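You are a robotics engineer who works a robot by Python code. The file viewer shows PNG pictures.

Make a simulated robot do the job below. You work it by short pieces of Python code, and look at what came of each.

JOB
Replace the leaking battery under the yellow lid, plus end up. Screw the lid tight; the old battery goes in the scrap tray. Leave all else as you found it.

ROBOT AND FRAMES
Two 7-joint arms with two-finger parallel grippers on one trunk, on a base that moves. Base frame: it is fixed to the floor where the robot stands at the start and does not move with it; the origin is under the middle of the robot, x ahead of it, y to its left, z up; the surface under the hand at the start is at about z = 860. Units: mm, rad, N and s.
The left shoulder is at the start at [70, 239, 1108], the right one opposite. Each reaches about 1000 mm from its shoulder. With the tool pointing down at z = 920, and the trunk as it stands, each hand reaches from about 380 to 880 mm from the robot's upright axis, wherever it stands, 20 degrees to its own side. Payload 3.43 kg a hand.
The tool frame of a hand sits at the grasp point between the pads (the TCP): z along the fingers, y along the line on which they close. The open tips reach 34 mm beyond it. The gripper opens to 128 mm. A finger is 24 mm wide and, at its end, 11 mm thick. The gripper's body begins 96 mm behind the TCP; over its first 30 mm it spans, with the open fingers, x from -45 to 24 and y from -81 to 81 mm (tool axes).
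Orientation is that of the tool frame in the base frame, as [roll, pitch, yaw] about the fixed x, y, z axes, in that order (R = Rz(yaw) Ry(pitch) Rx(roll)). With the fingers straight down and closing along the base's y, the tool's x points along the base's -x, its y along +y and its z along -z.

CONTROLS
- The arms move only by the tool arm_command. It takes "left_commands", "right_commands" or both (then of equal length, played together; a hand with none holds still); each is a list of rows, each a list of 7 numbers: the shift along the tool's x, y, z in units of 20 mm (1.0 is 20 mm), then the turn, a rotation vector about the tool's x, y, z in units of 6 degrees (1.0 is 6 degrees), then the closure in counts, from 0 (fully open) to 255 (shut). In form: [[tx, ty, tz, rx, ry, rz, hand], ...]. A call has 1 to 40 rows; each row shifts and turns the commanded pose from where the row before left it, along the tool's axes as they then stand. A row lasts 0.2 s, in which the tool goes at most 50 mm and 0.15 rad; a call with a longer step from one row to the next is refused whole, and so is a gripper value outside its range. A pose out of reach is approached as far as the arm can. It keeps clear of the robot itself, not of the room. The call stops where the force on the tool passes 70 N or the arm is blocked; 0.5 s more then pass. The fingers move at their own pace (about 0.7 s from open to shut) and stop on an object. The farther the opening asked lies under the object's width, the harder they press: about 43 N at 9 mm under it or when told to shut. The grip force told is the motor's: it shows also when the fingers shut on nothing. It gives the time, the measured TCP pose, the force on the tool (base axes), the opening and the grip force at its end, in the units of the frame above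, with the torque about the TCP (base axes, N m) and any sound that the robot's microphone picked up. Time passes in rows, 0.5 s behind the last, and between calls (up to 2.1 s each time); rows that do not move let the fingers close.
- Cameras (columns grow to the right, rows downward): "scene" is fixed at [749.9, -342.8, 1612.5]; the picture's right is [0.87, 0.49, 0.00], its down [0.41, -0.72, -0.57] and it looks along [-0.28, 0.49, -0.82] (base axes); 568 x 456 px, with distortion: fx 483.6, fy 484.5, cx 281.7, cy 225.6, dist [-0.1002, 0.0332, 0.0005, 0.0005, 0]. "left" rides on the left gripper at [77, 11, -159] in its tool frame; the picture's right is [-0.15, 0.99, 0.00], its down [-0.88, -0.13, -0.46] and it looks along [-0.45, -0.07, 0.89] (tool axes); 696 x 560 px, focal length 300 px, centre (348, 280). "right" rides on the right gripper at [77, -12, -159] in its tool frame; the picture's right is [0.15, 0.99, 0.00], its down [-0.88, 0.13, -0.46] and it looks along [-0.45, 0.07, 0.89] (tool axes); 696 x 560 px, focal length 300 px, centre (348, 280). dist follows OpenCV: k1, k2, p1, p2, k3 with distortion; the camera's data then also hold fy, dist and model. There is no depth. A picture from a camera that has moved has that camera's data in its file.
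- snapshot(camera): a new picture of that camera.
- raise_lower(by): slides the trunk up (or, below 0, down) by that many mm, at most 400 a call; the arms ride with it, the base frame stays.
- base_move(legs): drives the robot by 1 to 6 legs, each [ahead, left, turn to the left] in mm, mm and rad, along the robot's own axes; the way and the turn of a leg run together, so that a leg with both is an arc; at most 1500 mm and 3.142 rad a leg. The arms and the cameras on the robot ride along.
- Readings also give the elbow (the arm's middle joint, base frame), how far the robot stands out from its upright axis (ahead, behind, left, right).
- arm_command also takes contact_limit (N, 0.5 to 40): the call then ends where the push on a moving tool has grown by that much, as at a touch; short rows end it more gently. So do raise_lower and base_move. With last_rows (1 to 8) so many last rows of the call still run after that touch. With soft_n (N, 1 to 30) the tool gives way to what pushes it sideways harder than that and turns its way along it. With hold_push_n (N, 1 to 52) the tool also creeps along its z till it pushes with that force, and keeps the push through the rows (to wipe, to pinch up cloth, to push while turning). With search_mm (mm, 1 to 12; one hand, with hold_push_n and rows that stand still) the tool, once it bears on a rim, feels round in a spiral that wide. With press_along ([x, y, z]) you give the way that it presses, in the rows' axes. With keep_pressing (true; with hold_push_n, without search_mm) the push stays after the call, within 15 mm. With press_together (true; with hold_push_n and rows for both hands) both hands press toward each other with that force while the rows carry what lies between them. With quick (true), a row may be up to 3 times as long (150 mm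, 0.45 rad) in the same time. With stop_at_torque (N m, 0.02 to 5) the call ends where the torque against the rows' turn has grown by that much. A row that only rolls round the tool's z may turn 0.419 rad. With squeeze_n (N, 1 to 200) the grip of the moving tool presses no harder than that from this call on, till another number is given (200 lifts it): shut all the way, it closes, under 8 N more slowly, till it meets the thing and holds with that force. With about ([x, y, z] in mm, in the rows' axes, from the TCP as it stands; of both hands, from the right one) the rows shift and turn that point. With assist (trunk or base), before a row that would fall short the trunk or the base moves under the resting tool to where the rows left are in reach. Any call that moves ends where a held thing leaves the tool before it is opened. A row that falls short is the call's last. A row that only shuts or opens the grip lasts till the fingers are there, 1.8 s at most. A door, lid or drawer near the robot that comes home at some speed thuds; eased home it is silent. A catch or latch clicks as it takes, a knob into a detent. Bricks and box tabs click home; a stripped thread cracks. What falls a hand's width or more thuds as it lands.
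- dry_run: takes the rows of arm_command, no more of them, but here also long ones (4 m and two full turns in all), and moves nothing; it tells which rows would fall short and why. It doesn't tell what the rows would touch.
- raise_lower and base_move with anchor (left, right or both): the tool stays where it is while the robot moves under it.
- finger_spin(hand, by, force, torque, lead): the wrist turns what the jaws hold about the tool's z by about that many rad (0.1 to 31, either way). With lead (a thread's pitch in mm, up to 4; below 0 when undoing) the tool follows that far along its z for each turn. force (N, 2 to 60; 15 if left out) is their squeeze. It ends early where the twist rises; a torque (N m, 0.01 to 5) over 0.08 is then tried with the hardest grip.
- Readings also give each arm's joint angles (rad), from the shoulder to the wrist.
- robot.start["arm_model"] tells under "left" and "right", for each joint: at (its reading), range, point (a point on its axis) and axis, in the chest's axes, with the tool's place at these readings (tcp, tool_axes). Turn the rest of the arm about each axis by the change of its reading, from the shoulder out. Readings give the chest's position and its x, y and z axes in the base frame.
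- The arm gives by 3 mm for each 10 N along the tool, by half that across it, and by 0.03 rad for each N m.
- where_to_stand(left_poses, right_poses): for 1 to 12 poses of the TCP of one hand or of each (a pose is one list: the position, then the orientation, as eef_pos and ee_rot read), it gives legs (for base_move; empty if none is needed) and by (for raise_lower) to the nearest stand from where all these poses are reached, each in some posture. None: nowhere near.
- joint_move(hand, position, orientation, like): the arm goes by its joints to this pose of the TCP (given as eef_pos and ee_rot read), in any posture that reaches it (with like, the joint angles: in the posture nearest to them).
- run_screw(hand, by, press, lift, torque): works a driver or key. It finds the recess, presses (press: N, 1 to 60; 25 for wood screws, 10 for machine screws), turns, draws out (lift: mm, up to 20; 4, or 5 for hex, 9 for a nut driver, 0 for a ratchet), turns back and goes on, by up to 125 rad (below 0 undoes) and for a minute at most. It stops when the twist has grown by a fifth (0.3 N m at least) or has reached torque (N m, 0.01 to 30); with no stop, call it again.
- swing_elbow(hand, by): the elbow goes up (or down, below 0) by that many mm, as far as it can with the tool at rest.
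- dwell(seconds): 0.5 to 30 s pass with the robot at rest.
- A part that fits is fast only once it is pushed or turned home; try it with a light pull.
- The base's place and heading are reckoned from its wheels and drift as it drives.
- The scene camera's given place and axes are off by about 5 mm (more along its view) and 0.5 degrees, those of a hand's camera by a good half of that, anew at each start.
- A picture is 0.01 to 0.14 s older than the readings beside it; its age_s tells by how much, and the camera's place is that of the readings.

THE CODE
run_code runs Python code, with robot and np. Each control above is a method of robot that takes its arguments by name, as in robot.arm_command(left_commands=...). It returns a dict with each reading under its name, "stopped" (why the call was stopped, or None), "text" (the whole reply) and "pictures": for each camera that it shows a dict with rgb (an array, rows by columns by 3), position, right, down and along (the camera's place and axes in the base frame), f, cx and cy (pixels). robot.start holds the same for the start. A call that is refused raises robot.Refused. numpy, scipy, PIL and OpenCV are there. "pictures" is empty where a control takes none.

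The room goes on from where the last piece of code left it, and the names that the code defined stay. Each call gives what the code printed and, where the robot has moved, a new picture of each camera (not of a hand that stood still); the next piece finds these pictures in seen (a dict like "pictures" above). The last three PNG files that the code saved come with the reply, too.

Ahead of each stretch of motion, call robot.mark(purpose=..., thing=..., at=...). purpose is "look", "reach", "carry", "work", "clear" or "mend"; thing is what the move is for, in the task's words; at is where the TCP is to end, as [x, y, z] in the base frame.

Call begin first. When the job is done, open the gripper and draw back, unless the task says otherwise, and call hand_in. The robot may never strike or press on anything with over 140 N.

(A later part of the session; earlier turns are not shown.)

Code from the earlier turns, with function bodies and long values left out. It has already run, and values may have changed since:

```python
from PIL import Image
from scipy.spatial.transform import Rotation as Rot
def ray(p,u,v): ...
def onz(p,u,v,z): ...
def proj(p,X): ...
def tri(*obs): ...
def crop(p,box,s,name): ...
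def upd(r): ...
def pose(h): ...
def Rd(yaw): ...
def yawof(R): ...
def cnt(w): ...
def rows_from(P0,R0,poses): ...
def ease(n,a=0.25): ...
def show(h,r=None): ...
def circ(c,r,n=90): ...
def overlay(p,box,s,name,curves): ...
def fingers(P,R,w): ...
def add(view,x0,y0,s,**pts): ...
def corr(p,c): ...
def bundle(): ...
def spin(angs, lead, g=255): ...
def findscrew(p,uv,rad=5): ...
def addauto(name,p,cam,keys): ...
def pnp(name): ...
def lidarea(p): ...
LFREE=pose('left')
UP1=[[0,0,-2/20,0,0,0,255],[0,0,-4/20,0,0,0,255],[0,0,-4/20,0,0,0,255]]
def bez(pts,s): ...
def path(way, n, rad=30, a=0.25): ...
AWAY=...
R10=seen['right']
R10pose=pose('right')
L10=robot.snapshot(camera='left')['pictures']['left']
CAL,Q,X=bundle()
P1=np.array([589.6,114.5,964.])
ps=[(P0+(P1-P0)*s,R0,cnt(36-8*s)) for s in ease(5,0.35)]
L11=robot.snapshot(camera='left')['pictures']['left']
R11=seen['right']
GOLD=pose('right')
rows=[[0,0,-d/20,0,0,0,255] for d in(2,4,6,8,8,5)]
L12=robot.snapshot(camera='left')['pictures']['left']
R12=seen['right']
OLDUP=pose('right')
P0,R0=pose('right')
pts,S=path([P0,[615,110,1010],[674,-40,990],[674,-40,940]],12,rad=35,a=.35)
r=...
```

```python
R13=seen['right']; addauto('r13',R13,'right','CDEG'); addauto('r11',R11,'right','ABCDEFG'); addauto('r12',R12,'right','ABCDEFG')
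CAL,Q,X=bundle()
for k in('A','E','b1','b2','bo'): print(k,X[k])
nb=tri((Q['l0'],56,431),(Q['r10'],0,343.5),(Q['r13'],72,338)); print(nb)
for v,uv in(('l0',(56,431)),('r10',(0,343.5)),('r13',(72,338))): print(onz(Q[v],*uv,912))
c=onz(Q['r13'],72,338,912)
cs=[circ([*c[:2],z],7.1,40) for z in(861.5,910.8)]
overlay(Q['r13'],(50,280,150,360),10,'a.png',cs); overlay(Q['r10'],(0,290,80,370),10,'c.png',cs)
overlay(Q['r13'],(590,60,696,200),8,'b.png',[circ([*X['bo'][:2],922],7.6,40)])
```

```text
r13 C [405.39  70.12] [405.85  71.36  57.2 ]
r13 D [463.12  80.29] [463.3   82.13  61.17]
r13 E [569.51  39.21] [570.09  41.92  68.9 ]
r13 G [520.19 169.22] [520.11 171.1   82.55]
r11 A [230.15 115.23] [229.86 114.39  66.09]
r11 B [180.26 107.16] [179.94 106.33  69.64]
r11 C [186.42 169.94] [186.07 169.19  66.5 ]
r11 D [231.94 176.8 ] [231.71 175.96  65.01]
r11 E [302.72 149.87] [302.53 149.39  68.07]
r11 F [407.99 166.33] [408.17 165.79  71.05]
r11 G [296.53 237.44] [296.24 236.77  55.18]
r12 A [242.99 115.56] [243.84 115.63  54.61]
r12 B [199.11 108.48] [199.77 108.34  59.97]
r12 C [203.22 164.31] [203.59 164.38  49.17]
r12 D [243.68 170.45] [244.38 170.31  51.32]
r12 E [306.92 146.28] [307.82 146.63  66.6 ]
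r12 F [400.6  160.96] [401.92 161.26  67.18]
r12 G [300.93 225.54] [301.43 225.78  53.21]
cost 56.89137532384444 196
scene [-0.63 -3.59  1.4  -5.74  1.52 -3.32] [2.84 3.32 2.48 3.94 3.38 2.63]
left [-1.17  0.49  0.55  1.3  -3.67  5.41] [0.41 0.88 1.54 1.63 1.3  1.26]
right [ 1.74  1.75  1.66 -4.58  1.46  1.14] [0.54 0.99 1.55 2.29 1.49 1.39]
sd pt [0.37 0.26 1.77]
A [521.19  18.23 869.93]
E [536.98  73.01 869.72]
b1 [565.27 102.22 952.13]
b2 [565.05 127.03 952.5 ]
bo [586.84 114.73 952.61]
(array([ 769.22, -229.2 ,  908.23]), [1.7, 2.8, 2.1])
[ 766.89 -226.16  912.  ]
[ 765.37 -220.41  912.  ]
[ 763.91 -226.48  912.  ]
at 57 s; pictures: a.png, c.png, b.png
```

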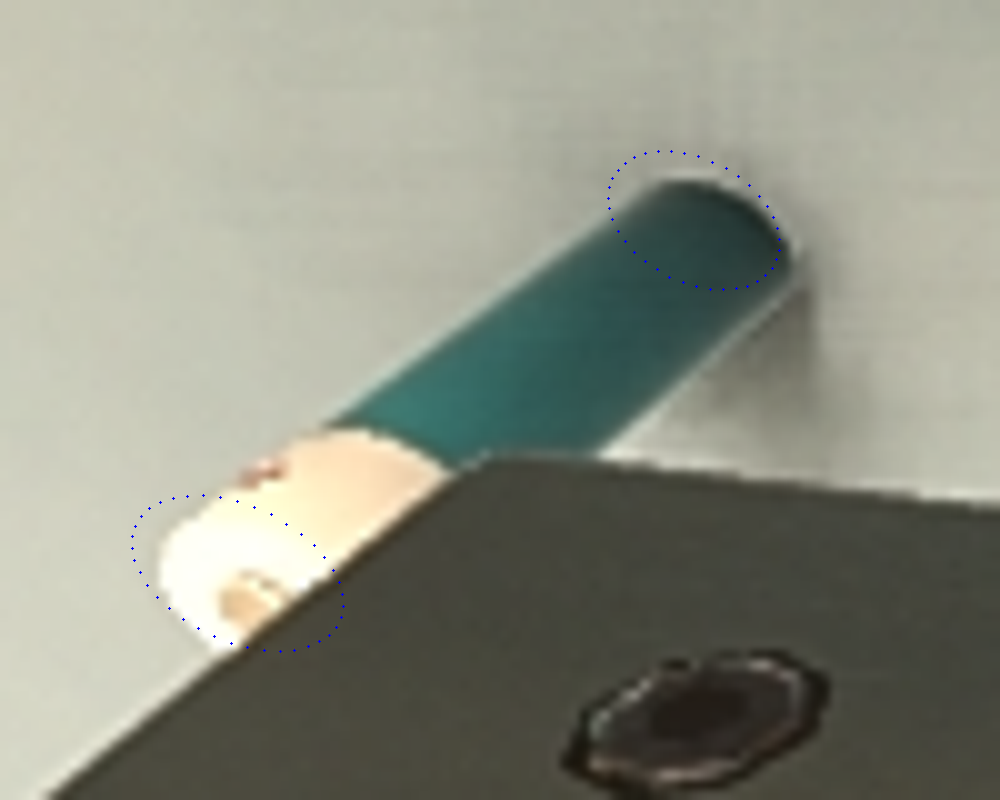

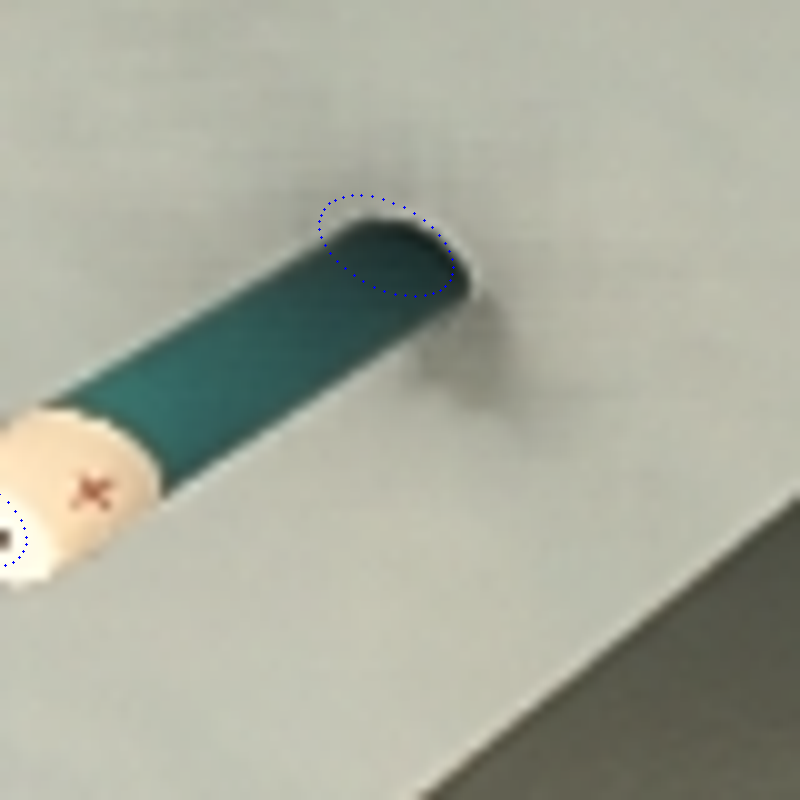

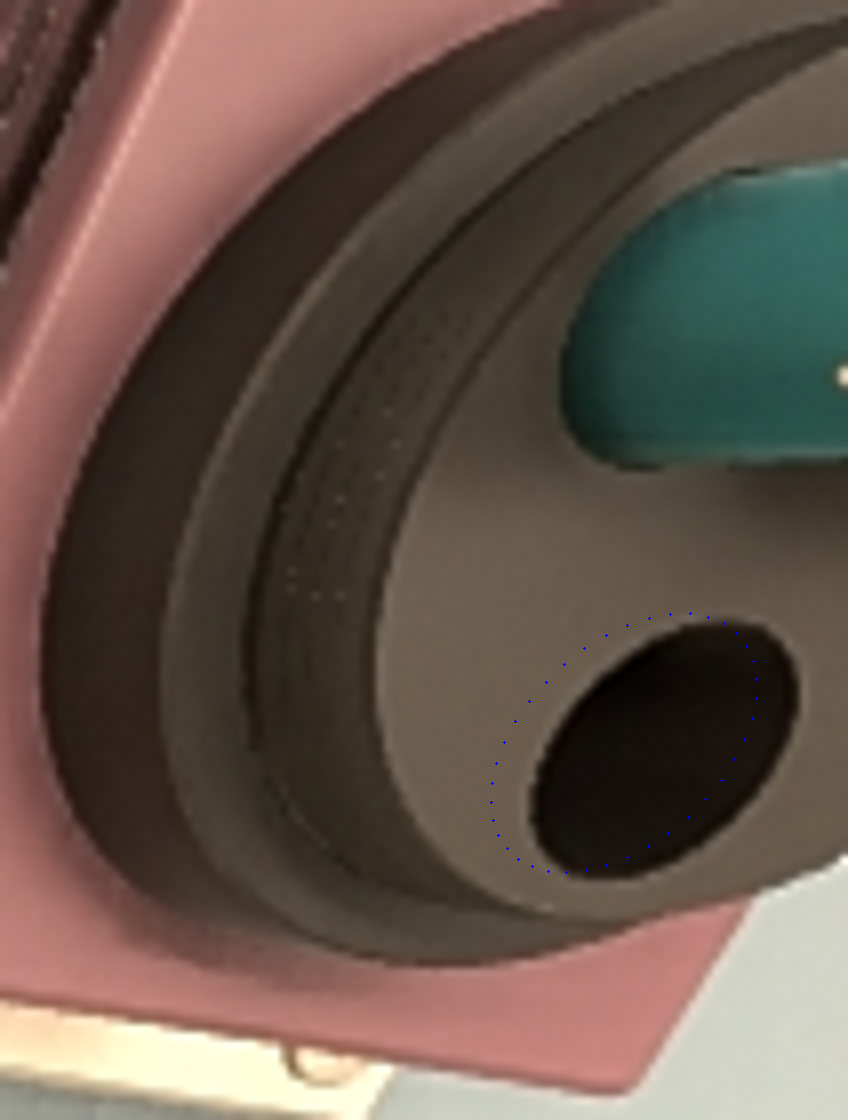

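```python
robot.mark(purpose="clear",thing="old battery in the scrap tray",at=[672,-40,927])
r=upd(robot.arm_command(right_commands=[[0,0,0,0,0,0,cnt(20)],[0,0,0,0,0,0,cnt(36)]])); show('right')
robot.mark(purpose="reach",thing="new battery",at=[768,-222,925])
P0,R0=pose('right'); pts,S=path([P0,[P0[0],P0[1],985],[768,-222,985],[768,-222,960]],14,rad=28,a=.35)
r=upd(robot.arm_command(right_commands=rows_from(P0,R0,[(p,R0,cnt(36)) for p in pts]))); print(r['text']); show('right')
```

```text
t 58.0 stopped None pos [672.4 -39.9 927.1] yaw 0.001 z-axis [-0.001, -0.0026, -1.0] F [0.9, 0.9, -0.1] T [-0.02, 0.01, 0.01] w 35.9 gf 0.0 q [1.674, 0.278, -1.58, 1.382, -1.48, 1.609, -2.039]
time: 61.7
left_eef_pos: [410.4, 229.9, 1029.5]
left_ee_rot: [3.141, 0.001, -1.561]
left_wrist_force: [0.3, -0.4, -0.8]
left_ft_torque: [0.02, 0.0, -0.01]
left_gripper_width: 56.6
left_grip_force: 43.0
left_joint angles: [2.143, 0.902, -1.73, 2.334, 2.026, -1.548, 2.979]
left_elbow: [314.7, 556.8, 1262.4]
right_eef_pos: [767.9, -222.5, 961.1]
right_ee_rot: [-3.139, -0.001, -3.141]
right_wrist_force: [-1.1, 0.1, -0.1]
right_ft_torque: [0.01, 0.02, -0.01]
right_gripper_width: 35.9
right_grip_force: 0.1
right_joint angles: [1.698, 0.426, -1.562, 1.03, -1.504, 1.682, -2.534]
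right_elbow: [468.6, -387.9, 1160.9]
right joints allow a turn about the tool's z of: [5.585, -0.349]
trunk travel left (down, up): [-589.0, 351.0]
robot x, y, heading: [0.7, -0.0, -0.004]
stands out: [823.0, 299.0, 630.0, 459.0]
chest position: [5.3, 0.5, 1107.7]
chest axes: [[1.0, 0.0, -0.0043], [0.0, 1.0, -0.0005], [0.0043, 0.0005, 1.0]]
t 61.7 stopped None pos [ 767.9 -222.5  961.1] yaw 0.001 z-axis [-0.001, -0.0026, -1.0] F [-1.1, 0.1, -0.1] T [0.01, 0.02, -0.01] w 35.9 gf 0.1 q [1.698, 0.426, -1.562, 1.03, -1.504, 1.682, -2.534]
at 62 s; pictures: scene, right
```

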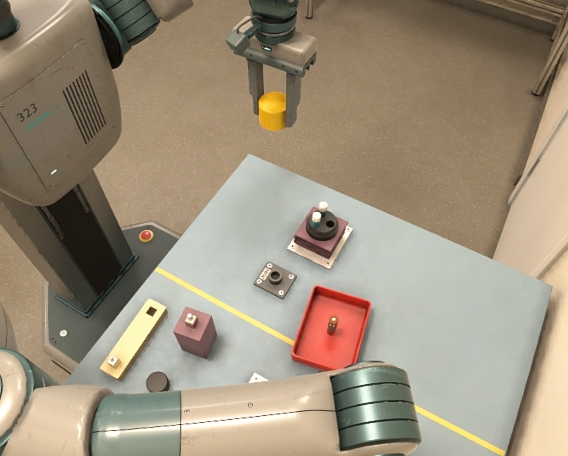

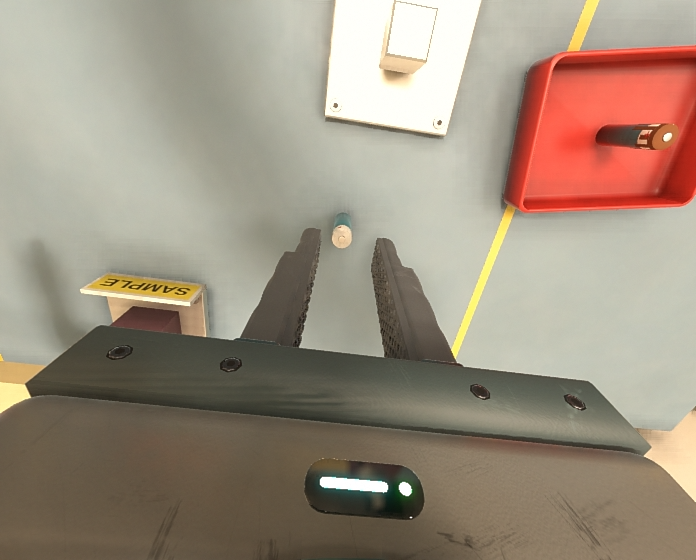

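```python
R14=seen['right']; R14pose=pose('right'); q14=corr(R14,CAL['right'])
nb,e=tri((Q['l0'],56,431),(Q['r13'],74.8,340),(q14,341.3,238)); print(nb,e)
cs=[circ([*nb[:2],z],7.1,40) for z in(nb[2]-50.5,nb[2]-1.3)]
overlay(q14,(300,195,400,275),11,'a.png',cs+fingers(*R14pose,35.9))
print('old in tool at hover',R10pose[1].inv().apply(X['bo']-R10pose[0]),'at grip',GOLD[1].inv().apply(X['bo']-GOLD[0]),'new',R14pose[1].inv().apply(nb-R14pose[0]))
for p,(P,R) in((R10,R10pose),(R11,GOLD),(R12,OLDUP),(R14,R14pose)): print(R.inv().apply(p['position']-P),p['along'],p['right'])
```

```text
[ 765.75 -225.17  912.23] [0.6, 0.4, 0.4]
old in tool at hover [ 2.81  0.42 47.79] at grip [ 2.96 -0.58 11.49] new [ 2.11 -2.54 48.88]
[  76.89  -11.79 -157.35] [ 0.45  0.07 -0.89] [-0.15  0.99  0.  ]
[  77.23  -12.85 -158.72] [ 0.45  0.07 -0.89] [-0.15  0.99  0.  ]
[  76.73  -10.05 -159.72] [ 0.45  0.07 -0.89] [-0.15  0.99  0.  ]
[  76.76  -11.36 -157.49] [ 0.45  0.07 -0.89] [-0.15  0.99 -0.  ]
at 62 s; pictures: a.png
```

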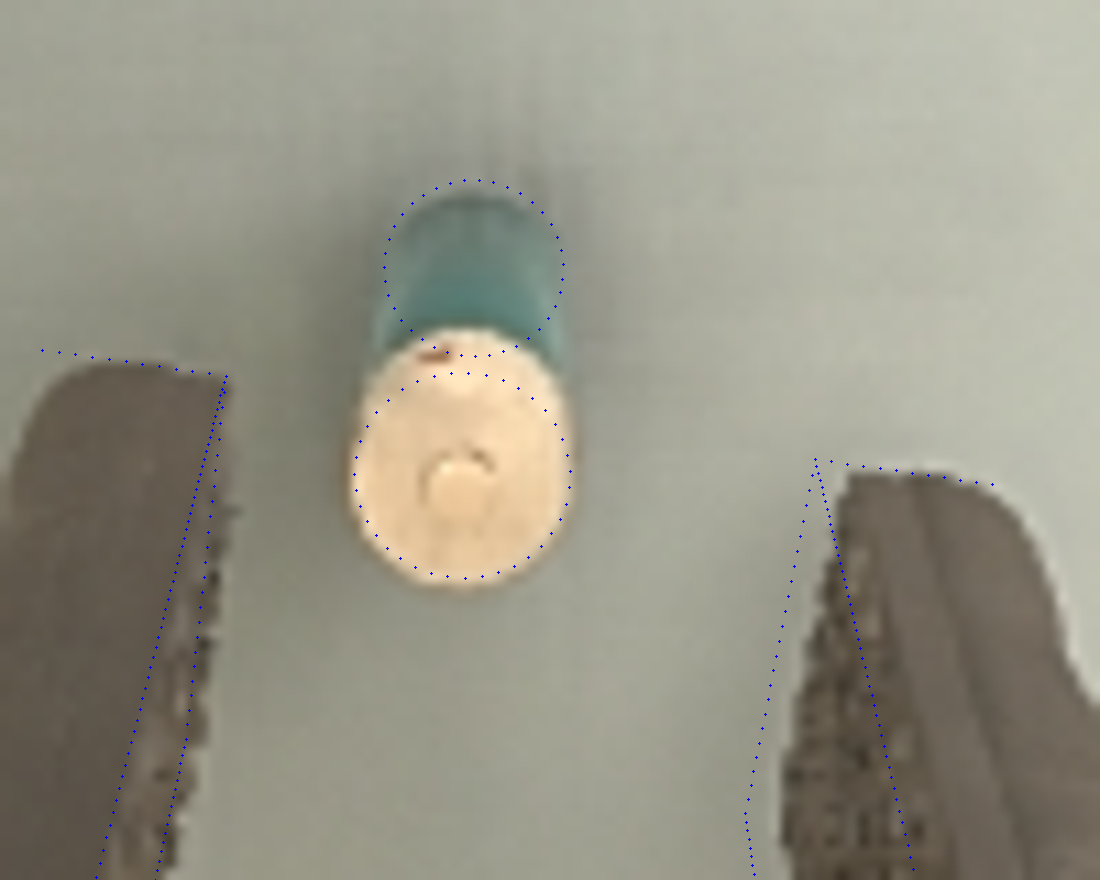

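```python
robot.mark(purpose="reach",thing="new battery",at=[769,-226,924.5])
P0,R0=pose('right'); D=np.array([1.0,-3.7,-36.3])
ps=[(P0+D*np.array([min(1,2*s),min(1,2*s),s]),Rd(0.001),cnt(36-8*s)) for s in ease(5,0.35)]
rows=rows_from(P0,R0,ps)+[[0,0,0,0,0,0,cnt(23)]]+[[0,0,0,0,0,0,255]]*3
r=upd(robot.arm_command(right_commands=rows,squeeze_n=28)); print(r['text']); show('right')
R15=robot.snapshot(camera='right')['pictures']['right']
a=np.hstack([R12['rgb'][205:285,315:380],R15['rgb'][205:285,315:380]]); Image.fromarray(a).resize((130*10,800),Image.BICUBIC).save('a.png')
```

```text
time: 64.8
left_eef_pos: [410.4, 230.0, 1029.5]
left_ee_rot: [3.141, 0.001, -1.561]
left_wrist_force: [-0.3, 0.0, -0.1]
left_mean force: [0.17, -0.07, -0.63]
left_ft_torque: [0.0, 0.0, 0.01]
left_gripper_width: 56.6
left_grip_force: 42.8
left_joint angles: [2.143, 0.902, -1.73, 2.334, 2.026, -1.548, 2.979]
left_elbow: [314.7, 556.8, 1262.4]
right_eef_pos: [769.1, -225.5, 923.9]
right_ee_rot: [-3.14, 0.0, -3.141]
right_wrist_force: [0.2, -0.6, -0.1]
right_mean force: [0.0, -0.07, 0.11]
right_ft_torque: [0.02, -0.03, -0.02]
right_gripper_width: 12.9
right_grip_force: 26.4
right_joint angles: [1.649, 0.438, -1.571, 1.047, -1.527, 1.632, -2.532]
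right_elbow: [470.1, -390.5, 1139.1]
right joints allow a turn about the tool's z of: [5.585, -0.349]
trunk travel left (down, up): [-589.0, 351.0]
robot x, y, heading: [0.7, -0.0, -0.004]
stands out: [823.0, 299.0, 630.0, 464.0]
chest position: [5.3, 0.5, 1107.7]
chest axes: [[1.0, 0.0, -0.0043], [0.0, 1.0, -0.0005], [0.0043, 0.0005, 1.0]]
t 64.8 stopped None pos [ 769.1 -225.5  923.9] yaw 0.001 z-axis [0.0, -0.0016, -1.0] F [0.2, -0.6, -0.1] T [0.02, -0.03, -0.02] w 12.9 gf 26.4 q [1.649, 0.438, -1.571, 1.047, -1.527, 1.632, -2.532]
at 65 s; pictures: scene, right, a.png
```

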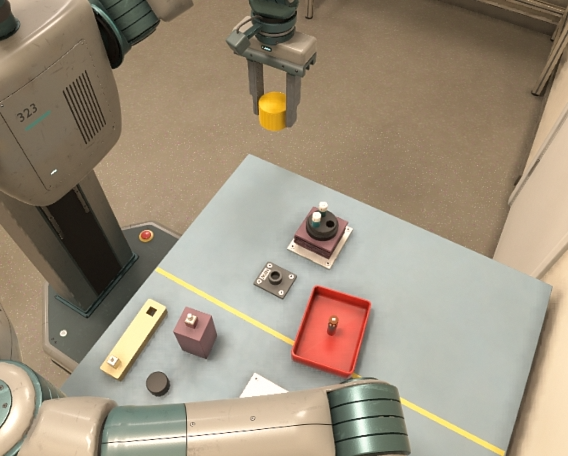

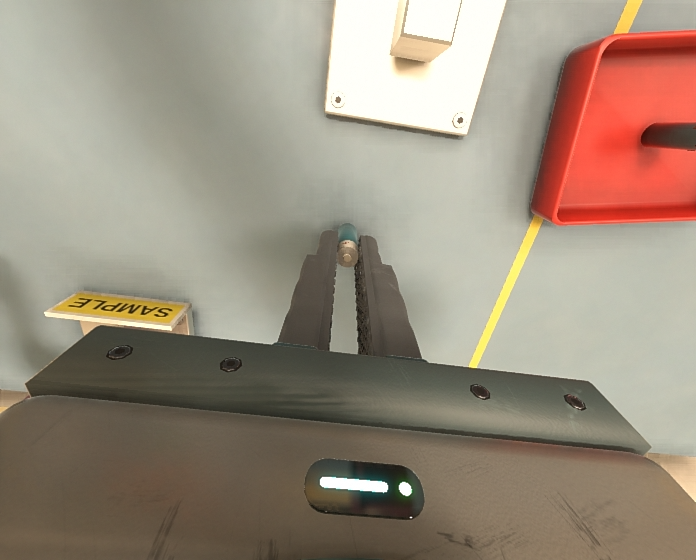

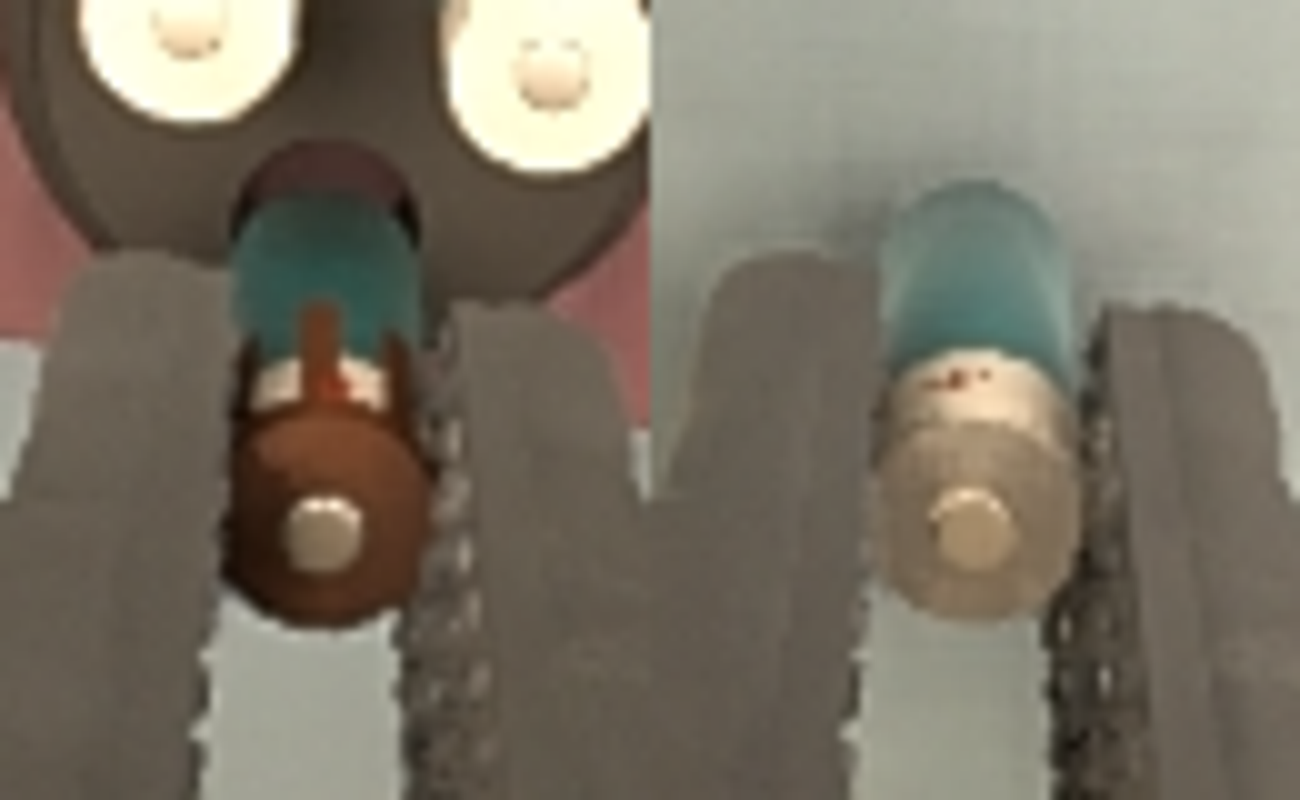

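```python
robot.mark(purpose="carry",thing="new battery to the empty well",at=[589.8,114.4,964])
P0,R0=pose('right'); T=np.array([590.0,114.2,994]); pts,S=path([P0,[P0[0],P0[1],1022],[T[0],T[1],1022],T],18,rad=45,a=.35)
Rt=OLDUP[1]; dR=(R0.inv()*Rt).as_rotvec()
rows=rows_from(P0,R0,[(p,R0*Rot.from_rotvec(dR*s*0.5),255) for p,s in zip(pts,S)]); print(robot.dry_run(right_commands=rows)['text'])
r=upd(robot.arm_command(right_commands=rows)); show('right')
R16=robot.snapshot(camera='right')['pictures']['right']; L16=robot.snapshot(camera='left')['pictures']['left']
a=np.hstack([R12['rgb'][195:275,315:380],R16['rgb'][195:275,315:380]]); Image.fromarray(a).resize((130*10,800),Image.BICUBIC).save('a.png')
a=np.vstack([L12['rgb'][70:140,0:150],L16['rgb'][70:140,0:150]]); Image.fromarray(a).resize((150*8,140*8),Image.BICUBIC).save('b.png')
addauto('r16',R16,'right','ABCDEFG')
for n in('r10','r11','r12','r16'): Q[n]=pnp(n)
```

```text
every row is in reach
t 69.6 stopped None pos [590.9 113.1 994.6] yaw 0.001 z-axis [0.0, -0.0016, -1.0] F [-0.1, -0.8, -0.5] T [0.0, 0.0, 0.01] w 12.9 gf 26.5 q [1.78, 0.007, -1.529, 1.37, -1.377, 1.651, -1.768]
r16 A [243.7  116.14] [243.49 115.02  56.93]
r16 B [199.41 108.83] [199.18 107.9   62.45]
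r16 C [203.35 165.08] [203.09 164.16  55.89]
r16 D [244.21 171.39] [244.   170.4   49.64]
r16 E [308.12 147.43] [307.83 146.21  67.06]
r16 F [402.65 162.43] [402.54 161.08  63.23]
r16 G [301.66 227.07] [301.41 225.99  54.78]
r10 cam [ 514.98  104.51 1157.79] delta [-0.06  0.65  0.67] [ 0.01 -0.12  0.42] 0.371262566839081
r11 cam [ 515.07  104.53 1122.31] delta [0.43 0.46 0.19] [-0.15 -0.27  0.17] 0.3601621448029795
r12 cam [ 515.32  104.27 1154.72] delta [-0.02 -0.6  -0.61] [ 0.11  0.04 -0.32] 0.7322063758648905
r16 cam [ 515.9   104.62 1152.98] delta [0.87 0.35 0.47] [-0.03 -0.48  1.05] 0.6621667684227845
at 70 s; pictures: scene, right, a.png, b.png
```

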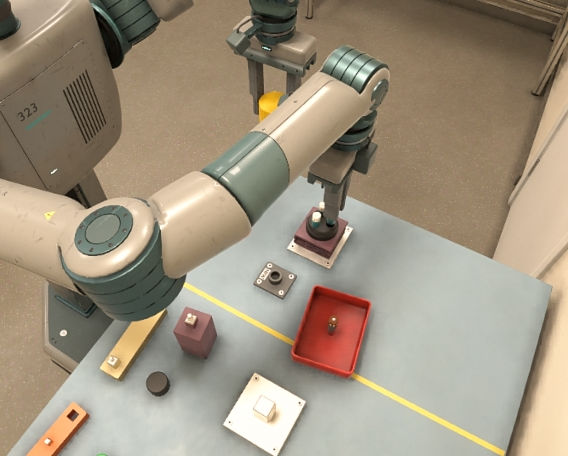

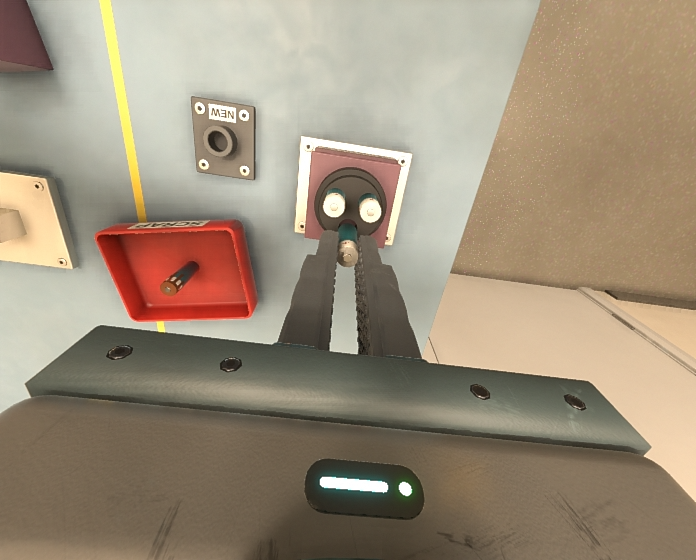

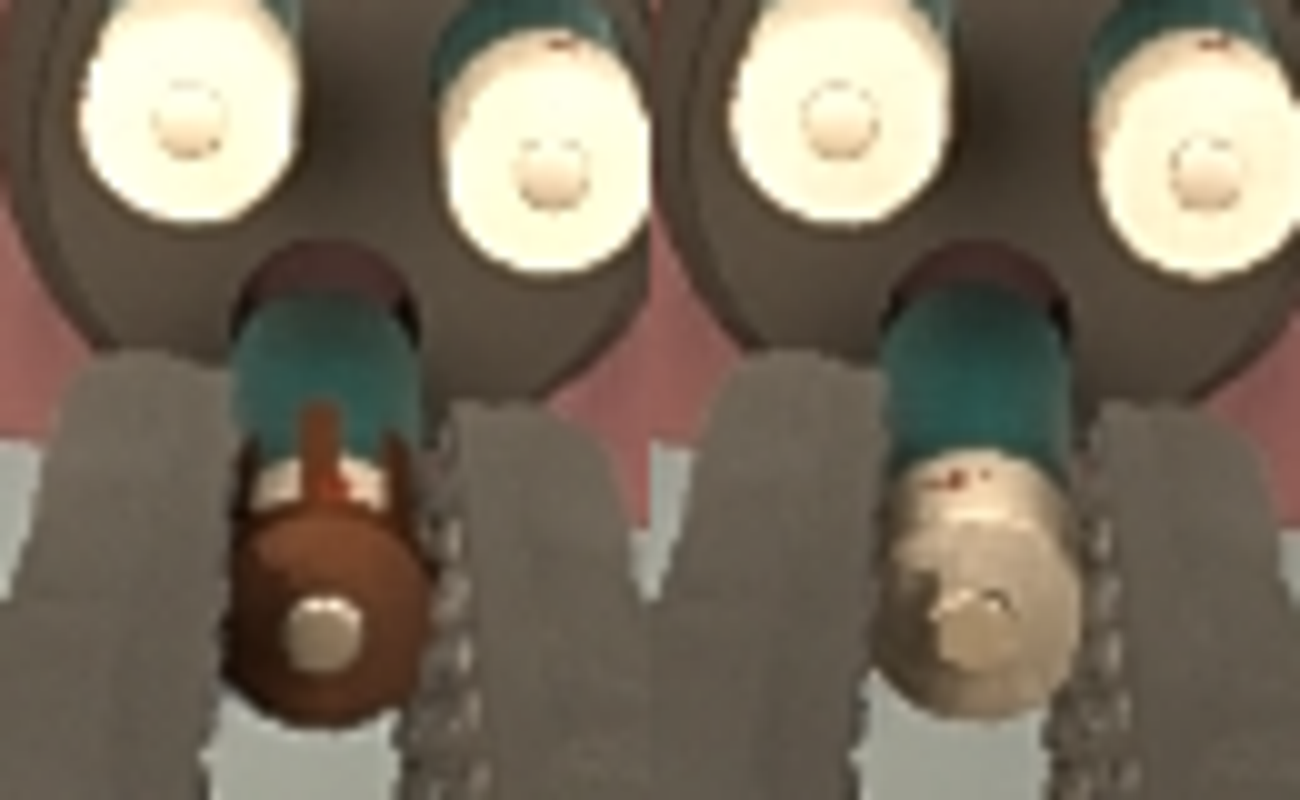

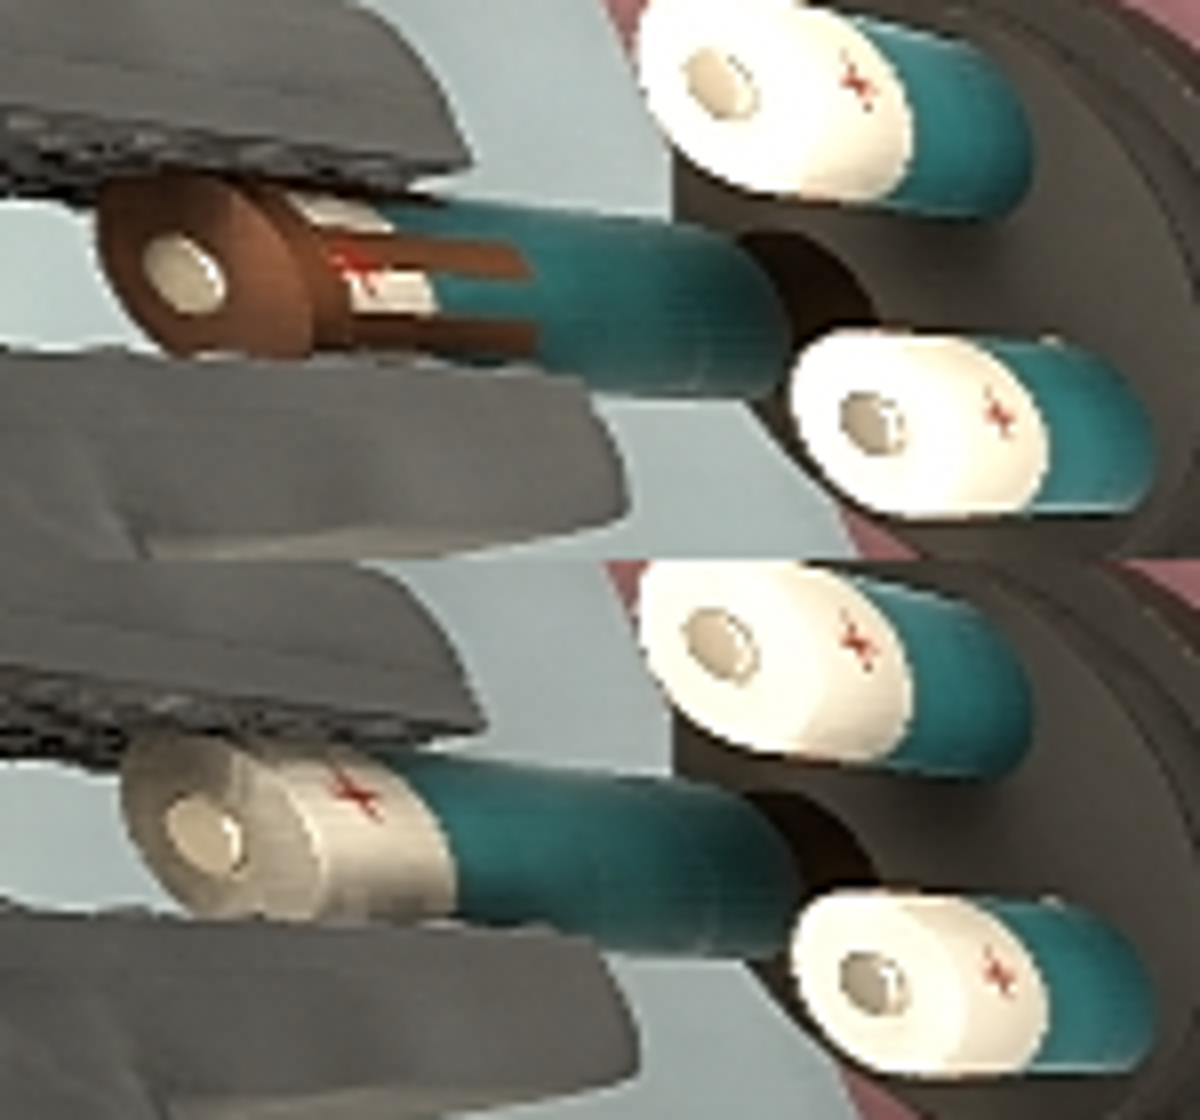

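```python
robot.mark(purpose="carry",thing="new battery into the well, plus end up",at=[589.8,114.4,964])
rows=[[0.2/20,0.1/20,2/20,0,0,0,255]]+[[0,0,d/20,0,0,0,255] for d in [2,2,2,2,3,4,4,4,2,2,1.5,1.5,1.5,1.5]]
r=upd(robot.arm_command(right_commands=rows,contact_limit=6)); print(r['text']); show('right')
L17=robot.snapshot(camera='left')['pictures']['left']
a=np.vstack([L11['rgb'][70:140,0:150],L17['rgb'][70:140,0:150]]); Image.fromarray(a).resize((150*8,140*8),Image.BICUBIC).save('b.png')
```

```text
time: 73.4
left_eef_pos: [409.6, 229.8, 1028.9]
left_ee_rot: [3.14, 0.002, -1.56]
left_wrist_force: [0.1, -0.4, -0.5]
left_ft_torque: [-0.02, 0.03, -0.03]
left_gripper_width: 56.6
left_grip_force: 43.2
left_joint angles: [2.143, 0.899, -1.731, 2.332, 2.025, -1.548, 2.979]
left_elbow: [321.1, 557.1, 1264.2]
right_eef_pos: [590.7, 114.2, 963.9]
right_ee_rot: [3.137, 0.001, -3.139]
right_wrist_force: [-2.0, 0.1, 0.2]
right_ft_torque: [-0.02, 0.09, 0.02]
right_gripper_width: 12.9
right_grip_force: 25.9
right_joint angles: [1.74, 0.014, -1.552, 1.398, -1.412, 1.614, -1.756]
right_elbow: [493.0, -214.3, 1181.9]
right joints allow a turn about the tool's z of: [5.236, -1.222]
trunk travel left (down, up): [-589.0, 351.0]
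robot x, y, heading: [0.7, -0.0, -0.004]
stands out: [635.0, 299.0, 631.0, 300.0]
chest position: [3.8, 0.5, 1108.8]
chest axes: [[1.0, 0.0, -0.0038], [-0.0001, 1.0, -0.0016], [0.0038, 0.0016, 1.0]]
stopped in row 15 (right hand): the force on the tool changed by as much as was asked; the commanded pose now lies on the row's line, as far along as the tool got
t 73.4 stopped stopped in row 15 (right hand): the force on the tool changed by as much as was asked; the commanded pose now lies on the row's line, as far along as the tool got pos [590.7 114.2 963.9] yaw 0.003 z-axis [0.001, 0.0046, -1.0] F [-2.0, 0.1, 0.2] T [-0.02, 0.09, 0.02] w 12.9 gf 25.9 q [1.74, 0.014, -1.552, 1.398, -1.412, 1.614, -1.756]
at 73 s; pictures: scene, right, b.png
```

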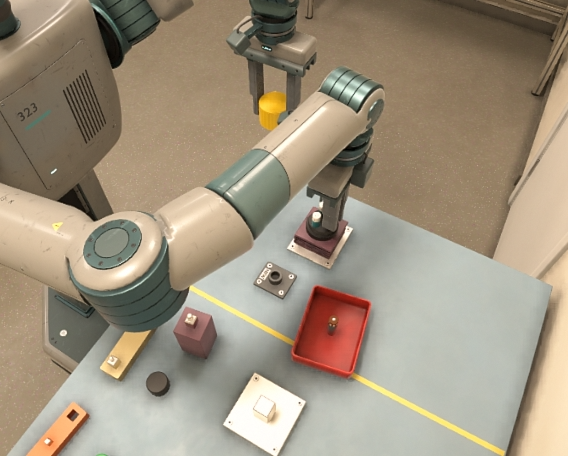

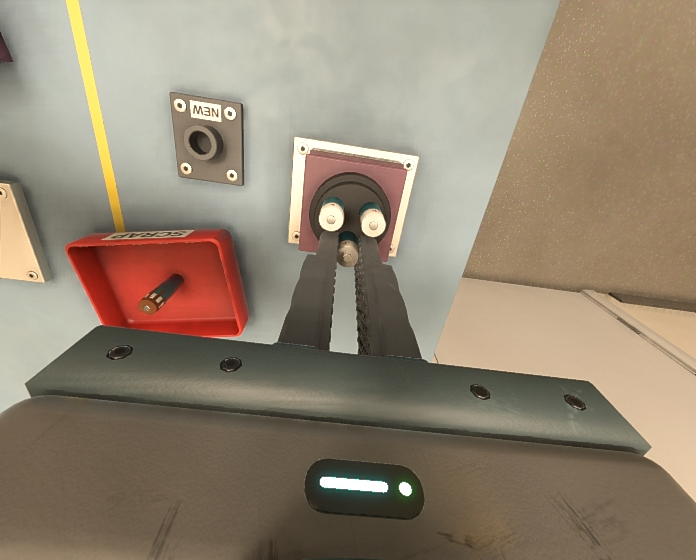

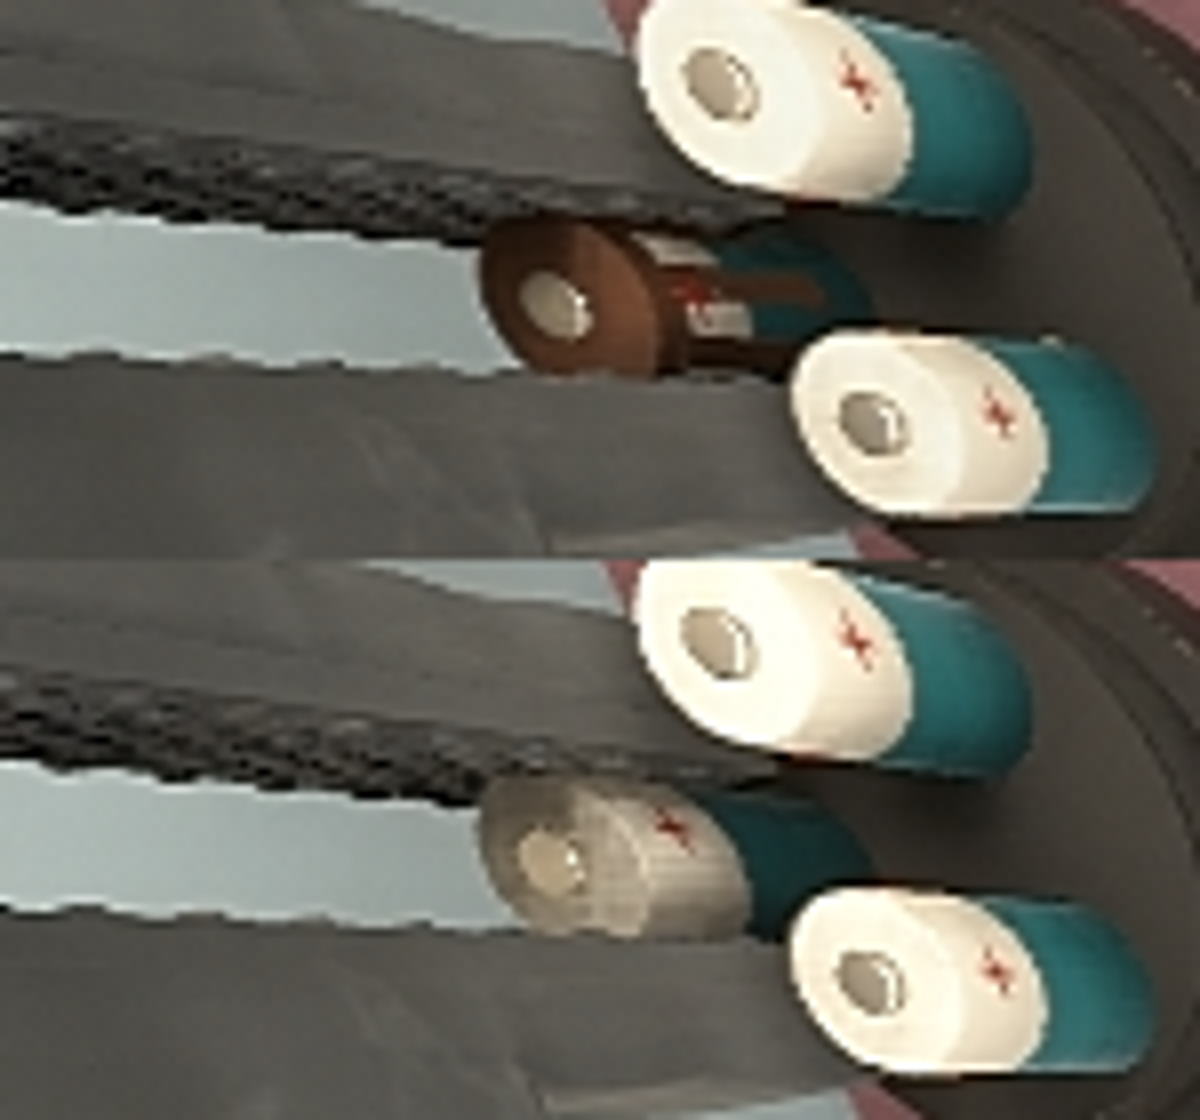

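```python
robot.mark(purpose="clear",thing="new battery",at=[540,-125,1040])
P0,R0=pose('right'); pts,S=path([P0,[P0[0],P0[1],1035],[540,-125,1040]],12,rad=35,a=.35)
rows=[[0,0,0,0,0,0,cnt(32)]]+rows_from(P0,R0,[(p,R0,cnt(32+(30*(s-.3)/.7 if s>.3 else 0))) for p,s in zip(pts,S)])
r=upd(robot.arm_command(right_commands=rows)); show('right')
L18=robot.snapshot(camera='left')['pictures']['left']; crop(L18,(50,25,235,185),5,'a.png')
d=np.abs(L18['rgb'][60:140,80:150].astype(float)-L10['rgb'][60:140,80:150]).mean(); print('change',d, 'new top', L18['rgb'][103:113,63:68].mean((0,1)))
```

```text
t 77.1 stopped None pos [ 538.7 -125.1 1039.5] yaw 0.005 z-axis [0.002, 0.0056, -1.0] F [0.2, 0.8, -0.6] T [0.0, -0.02, 0.02] w 62.2 gf 0.0 q [1.826, 0.569, -1.438, 1.892, -1.285, 1.745, -1.782]
change 23.119642857142857 new top [253.48 251.2  239.28]
at 77 s; pictures: scene, right, a.png
```

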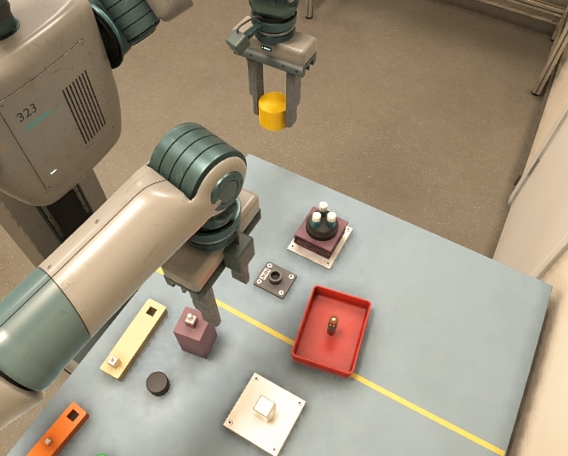

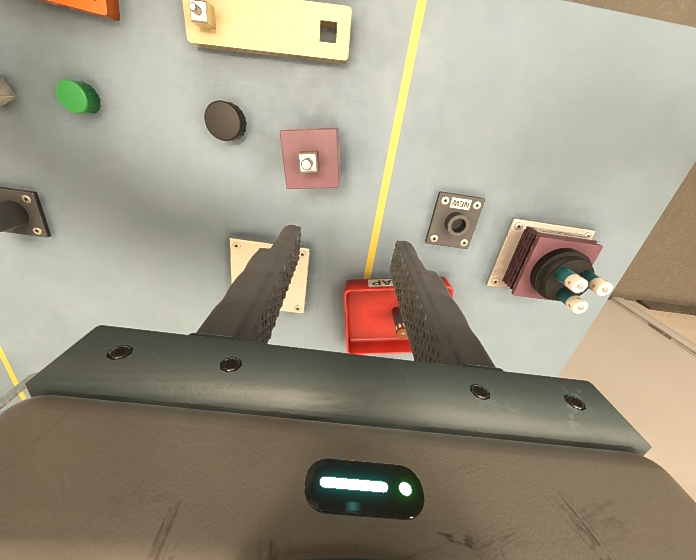

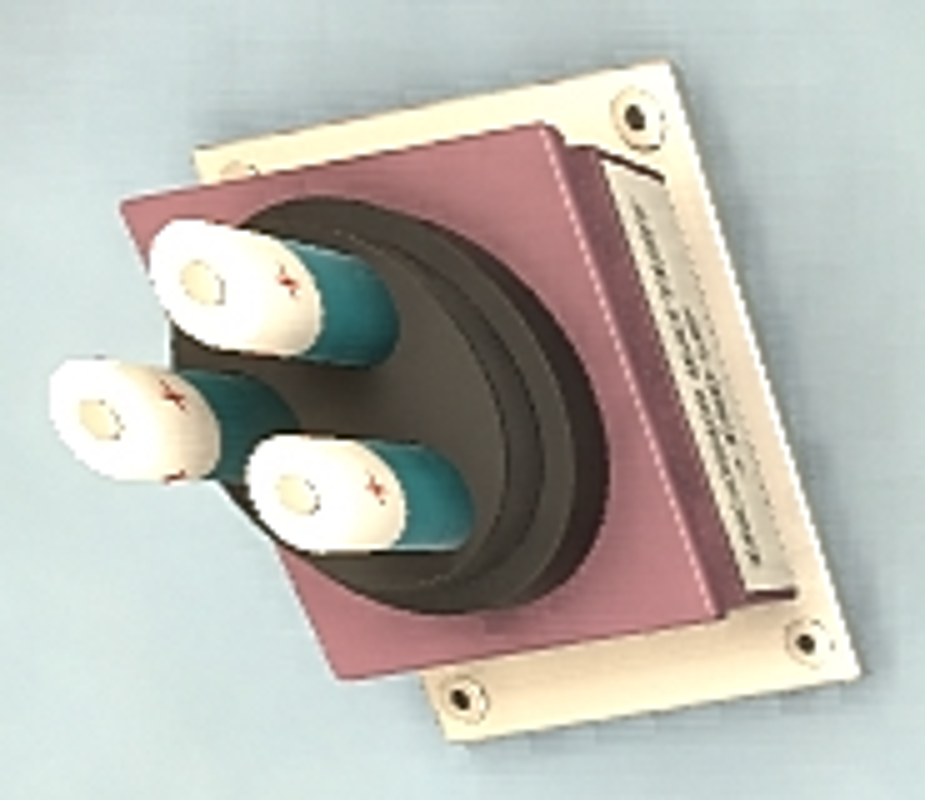

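```python
robot.mark(purpose="carry",thing="yellow lid back onto its neck",at=[573.3,114.6,958])
P0,R0=pose('left'); tot=np.array(AWAY+UP1)[:,:3].sum(0)*20; Tfree=P0+R0.apply(-tot); print(Tfree,LFREE[0])
T=Tfree+R0.apply([0,0,-42]); pts,S=path([P0,[T[0],T[1],1030],T],11,rad=26,a=.4)
rows=rows_from(P0,R0,[(p,R0,255) for p in pts]); print(robot.dry_run(left_commands=rows)['text'])
r=upd(robot.arm_command(left_commands=rows)); show('left')
L19=robot.snapshot(camera='left')['pictures']['left']; addauto('l19',L19,'left','ABCDEG')
for n in('l4','l6','l8','l19'):
    q=pnp(n); M=np.stack([q['right'],q['down'],q['along']],1)
    if n=='l8': vlid=M.T@(np.array([572.6,114.7,920])-q['position'])
    if n=='l19': print('lid rim centre now',q['position']+M@vlid)
```

```text
[573.29 115.32 960.75] [573.7 114.2 959.8]
every row is in reach
t 79.8 stopped None pos [ 572.5  114.7 1002.3] yaw 1.581 z-axis [-0.0006, 0.004, -1.0] F [0.7, 0.5, -0.9] T [0.01, 0.0, -0.01] w 56.6 gf 42.7 q [1.972, 0.513, -1.77, 1.803, 1.908, -1.501, 2.824]
l19 A [393.39  92.93] [395.66  92.32  50.21]
l19 B [389.76  38.72] [392.22  38.49  51.47]
l19 C [333.75  49.07] [336.17  48.53  65.44]
l19 D [340.85 101.8 ] [343.12 101.41  59.36]
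l19 E [380.54 165.8 ] [382.35 165.19  67.98]
l19 G [303.38 177.82] [305.33 177.12  78.41]
l4 cam [ 563.81   36.74 1112.52] delta [-0.83  0.11  0.88] [ 0.17  0.16 -0.2 ] 0.5092575301209379
l6 cam [ 564.33   37.22 1115.69] delta [ 0.78 -0.4  -0.34] [ 0.11 -0.21  0.4 ] 0.5040059683360194
l8 cam [ 564.17   37.38 1118.52] delta [ 0.61  0.35 -0.72] [-0.16 -0.59  0.62] 0.7422877104841272
l19 cam [ 564.38   37.07 1160.6 ] delta [1.83 0.15 0.77] [-0.05  0.2  -0.83] 0.9260220332543434
lid rim centre now [572.85 114.39 962.09]
at 80 s; pictures: scene, left
```

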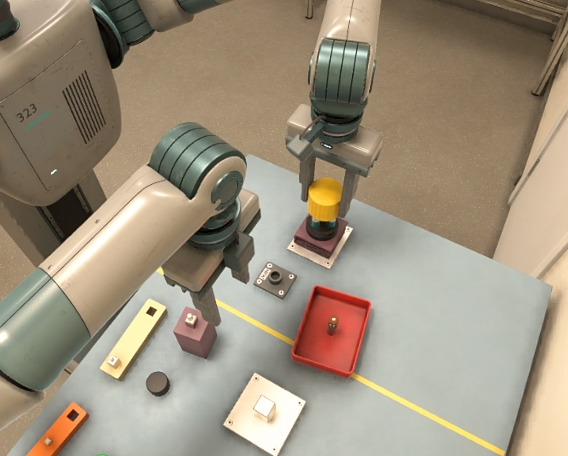

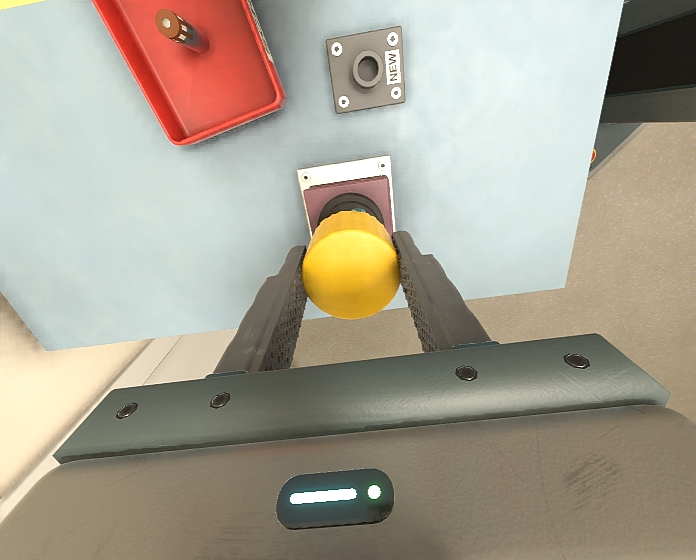

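```python
rows=[[0,0,d/20,0,0,0,255] for d in [4,5,5,5,5,5,4,3,3,2,1.5,1.5,1.5,1.5]]
r=upd(robot.arm_command(left_commands=rows,contact_limit=6)); print(r['text']); show('left')
L20=robot.snapshot(camera='left')['pictures']['left']; addauto('l20',L20,'left','ABCDEG'); q=pnp('l20')
```

```text
time: 83.3
left_eef_pos: [572.7, 113.7, 959.0]
left_ee_rot: [3.141, 0.004, -1.561]
left_wrist_force: [-1.3, -2.5, 0.4]
left_ft_torque: [0.0, -0.04, 0.01]
left_gripper_width: 56.6
left_grip_force: 42.6
left_joint angles: [1.909, 0.52, -1.794, 1.838, 1.838, -1.449, 2.85]
left_elbow: [438.3, 424.5, 1228.7]
right_eef_pos: [538.5, -125.3, 1039.4]
right_ee_rot: [3.135, 0.004, -3.138]
right_wrist_force: [-0.3, 0.1, 0.3]
right_ft_torque: [-0.02, 0.03, 0.01]
right_gripper_width: 62.2
right_grip_force: 0.0
right_joint angles: [1.826, 0.567, -1.438, 1.894, -1.285, 1.745, -1.778]
right_elbow: [435.6, -442.2, 1208.5]
left joints allow a turn about the tool's z of: [5.76, -0.175]
trunk travel left (down, up): [-589.0, 351.0]
robot x, y, heading: [0.7, -0.0, -0.004]
stands out: [638.0, 299.0, 497.0, 514.0]
chest position: [4.7, 0.5, 1107.7]
chest axes: [[1.0, 0.0, -0.0042], [0.0, 1.0, 0.0004], [0.0042, -0.0004, 1.0]]
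stopped in row 14 (left hand): the force on the tool changed by as much as was asked; the commanded pose now lies on the row's line, as far along as the tool got
t 83.3 stopped stopped in row 14 (left hand): the force on the tool changed by as much as was asked; the commanded pose now lies on the row's line, as far along as the tool got pos [572.7 113.7 959. ] yaw 1.581 z-axis [-0.0006, 0.004, -1.0] F [-1.3, -2.5, 0.4] T [0.0, -0.04, 0.01] w 56.6 gf 42.6 q [1.909, 0.52, -1.794, 1.838, 1.838, -1.449, 2.85]
l20 A [402.64  86.68] [403.87  85.95  57.1 ]
l20 B [399.07  21.19] [400.57  20.07  50.71]
l20 C [331.97  33.77] [333.17  33.17  65.24]
l20 D [340.46  97.21] [341.6   96.56  66.12]
l20 E [386.65 172.14] [387.69 171.5   73.9 ]
l20 G [296.98 185.94] [298.01 185.26  83.29]
l20 cam [ 563.86   37.49 1116.89] delta [0.8  0.27 0.05] [-0.25 -0.32 -0.07] 0.8978652245669163
at 83 s; pictures: scene, left
```

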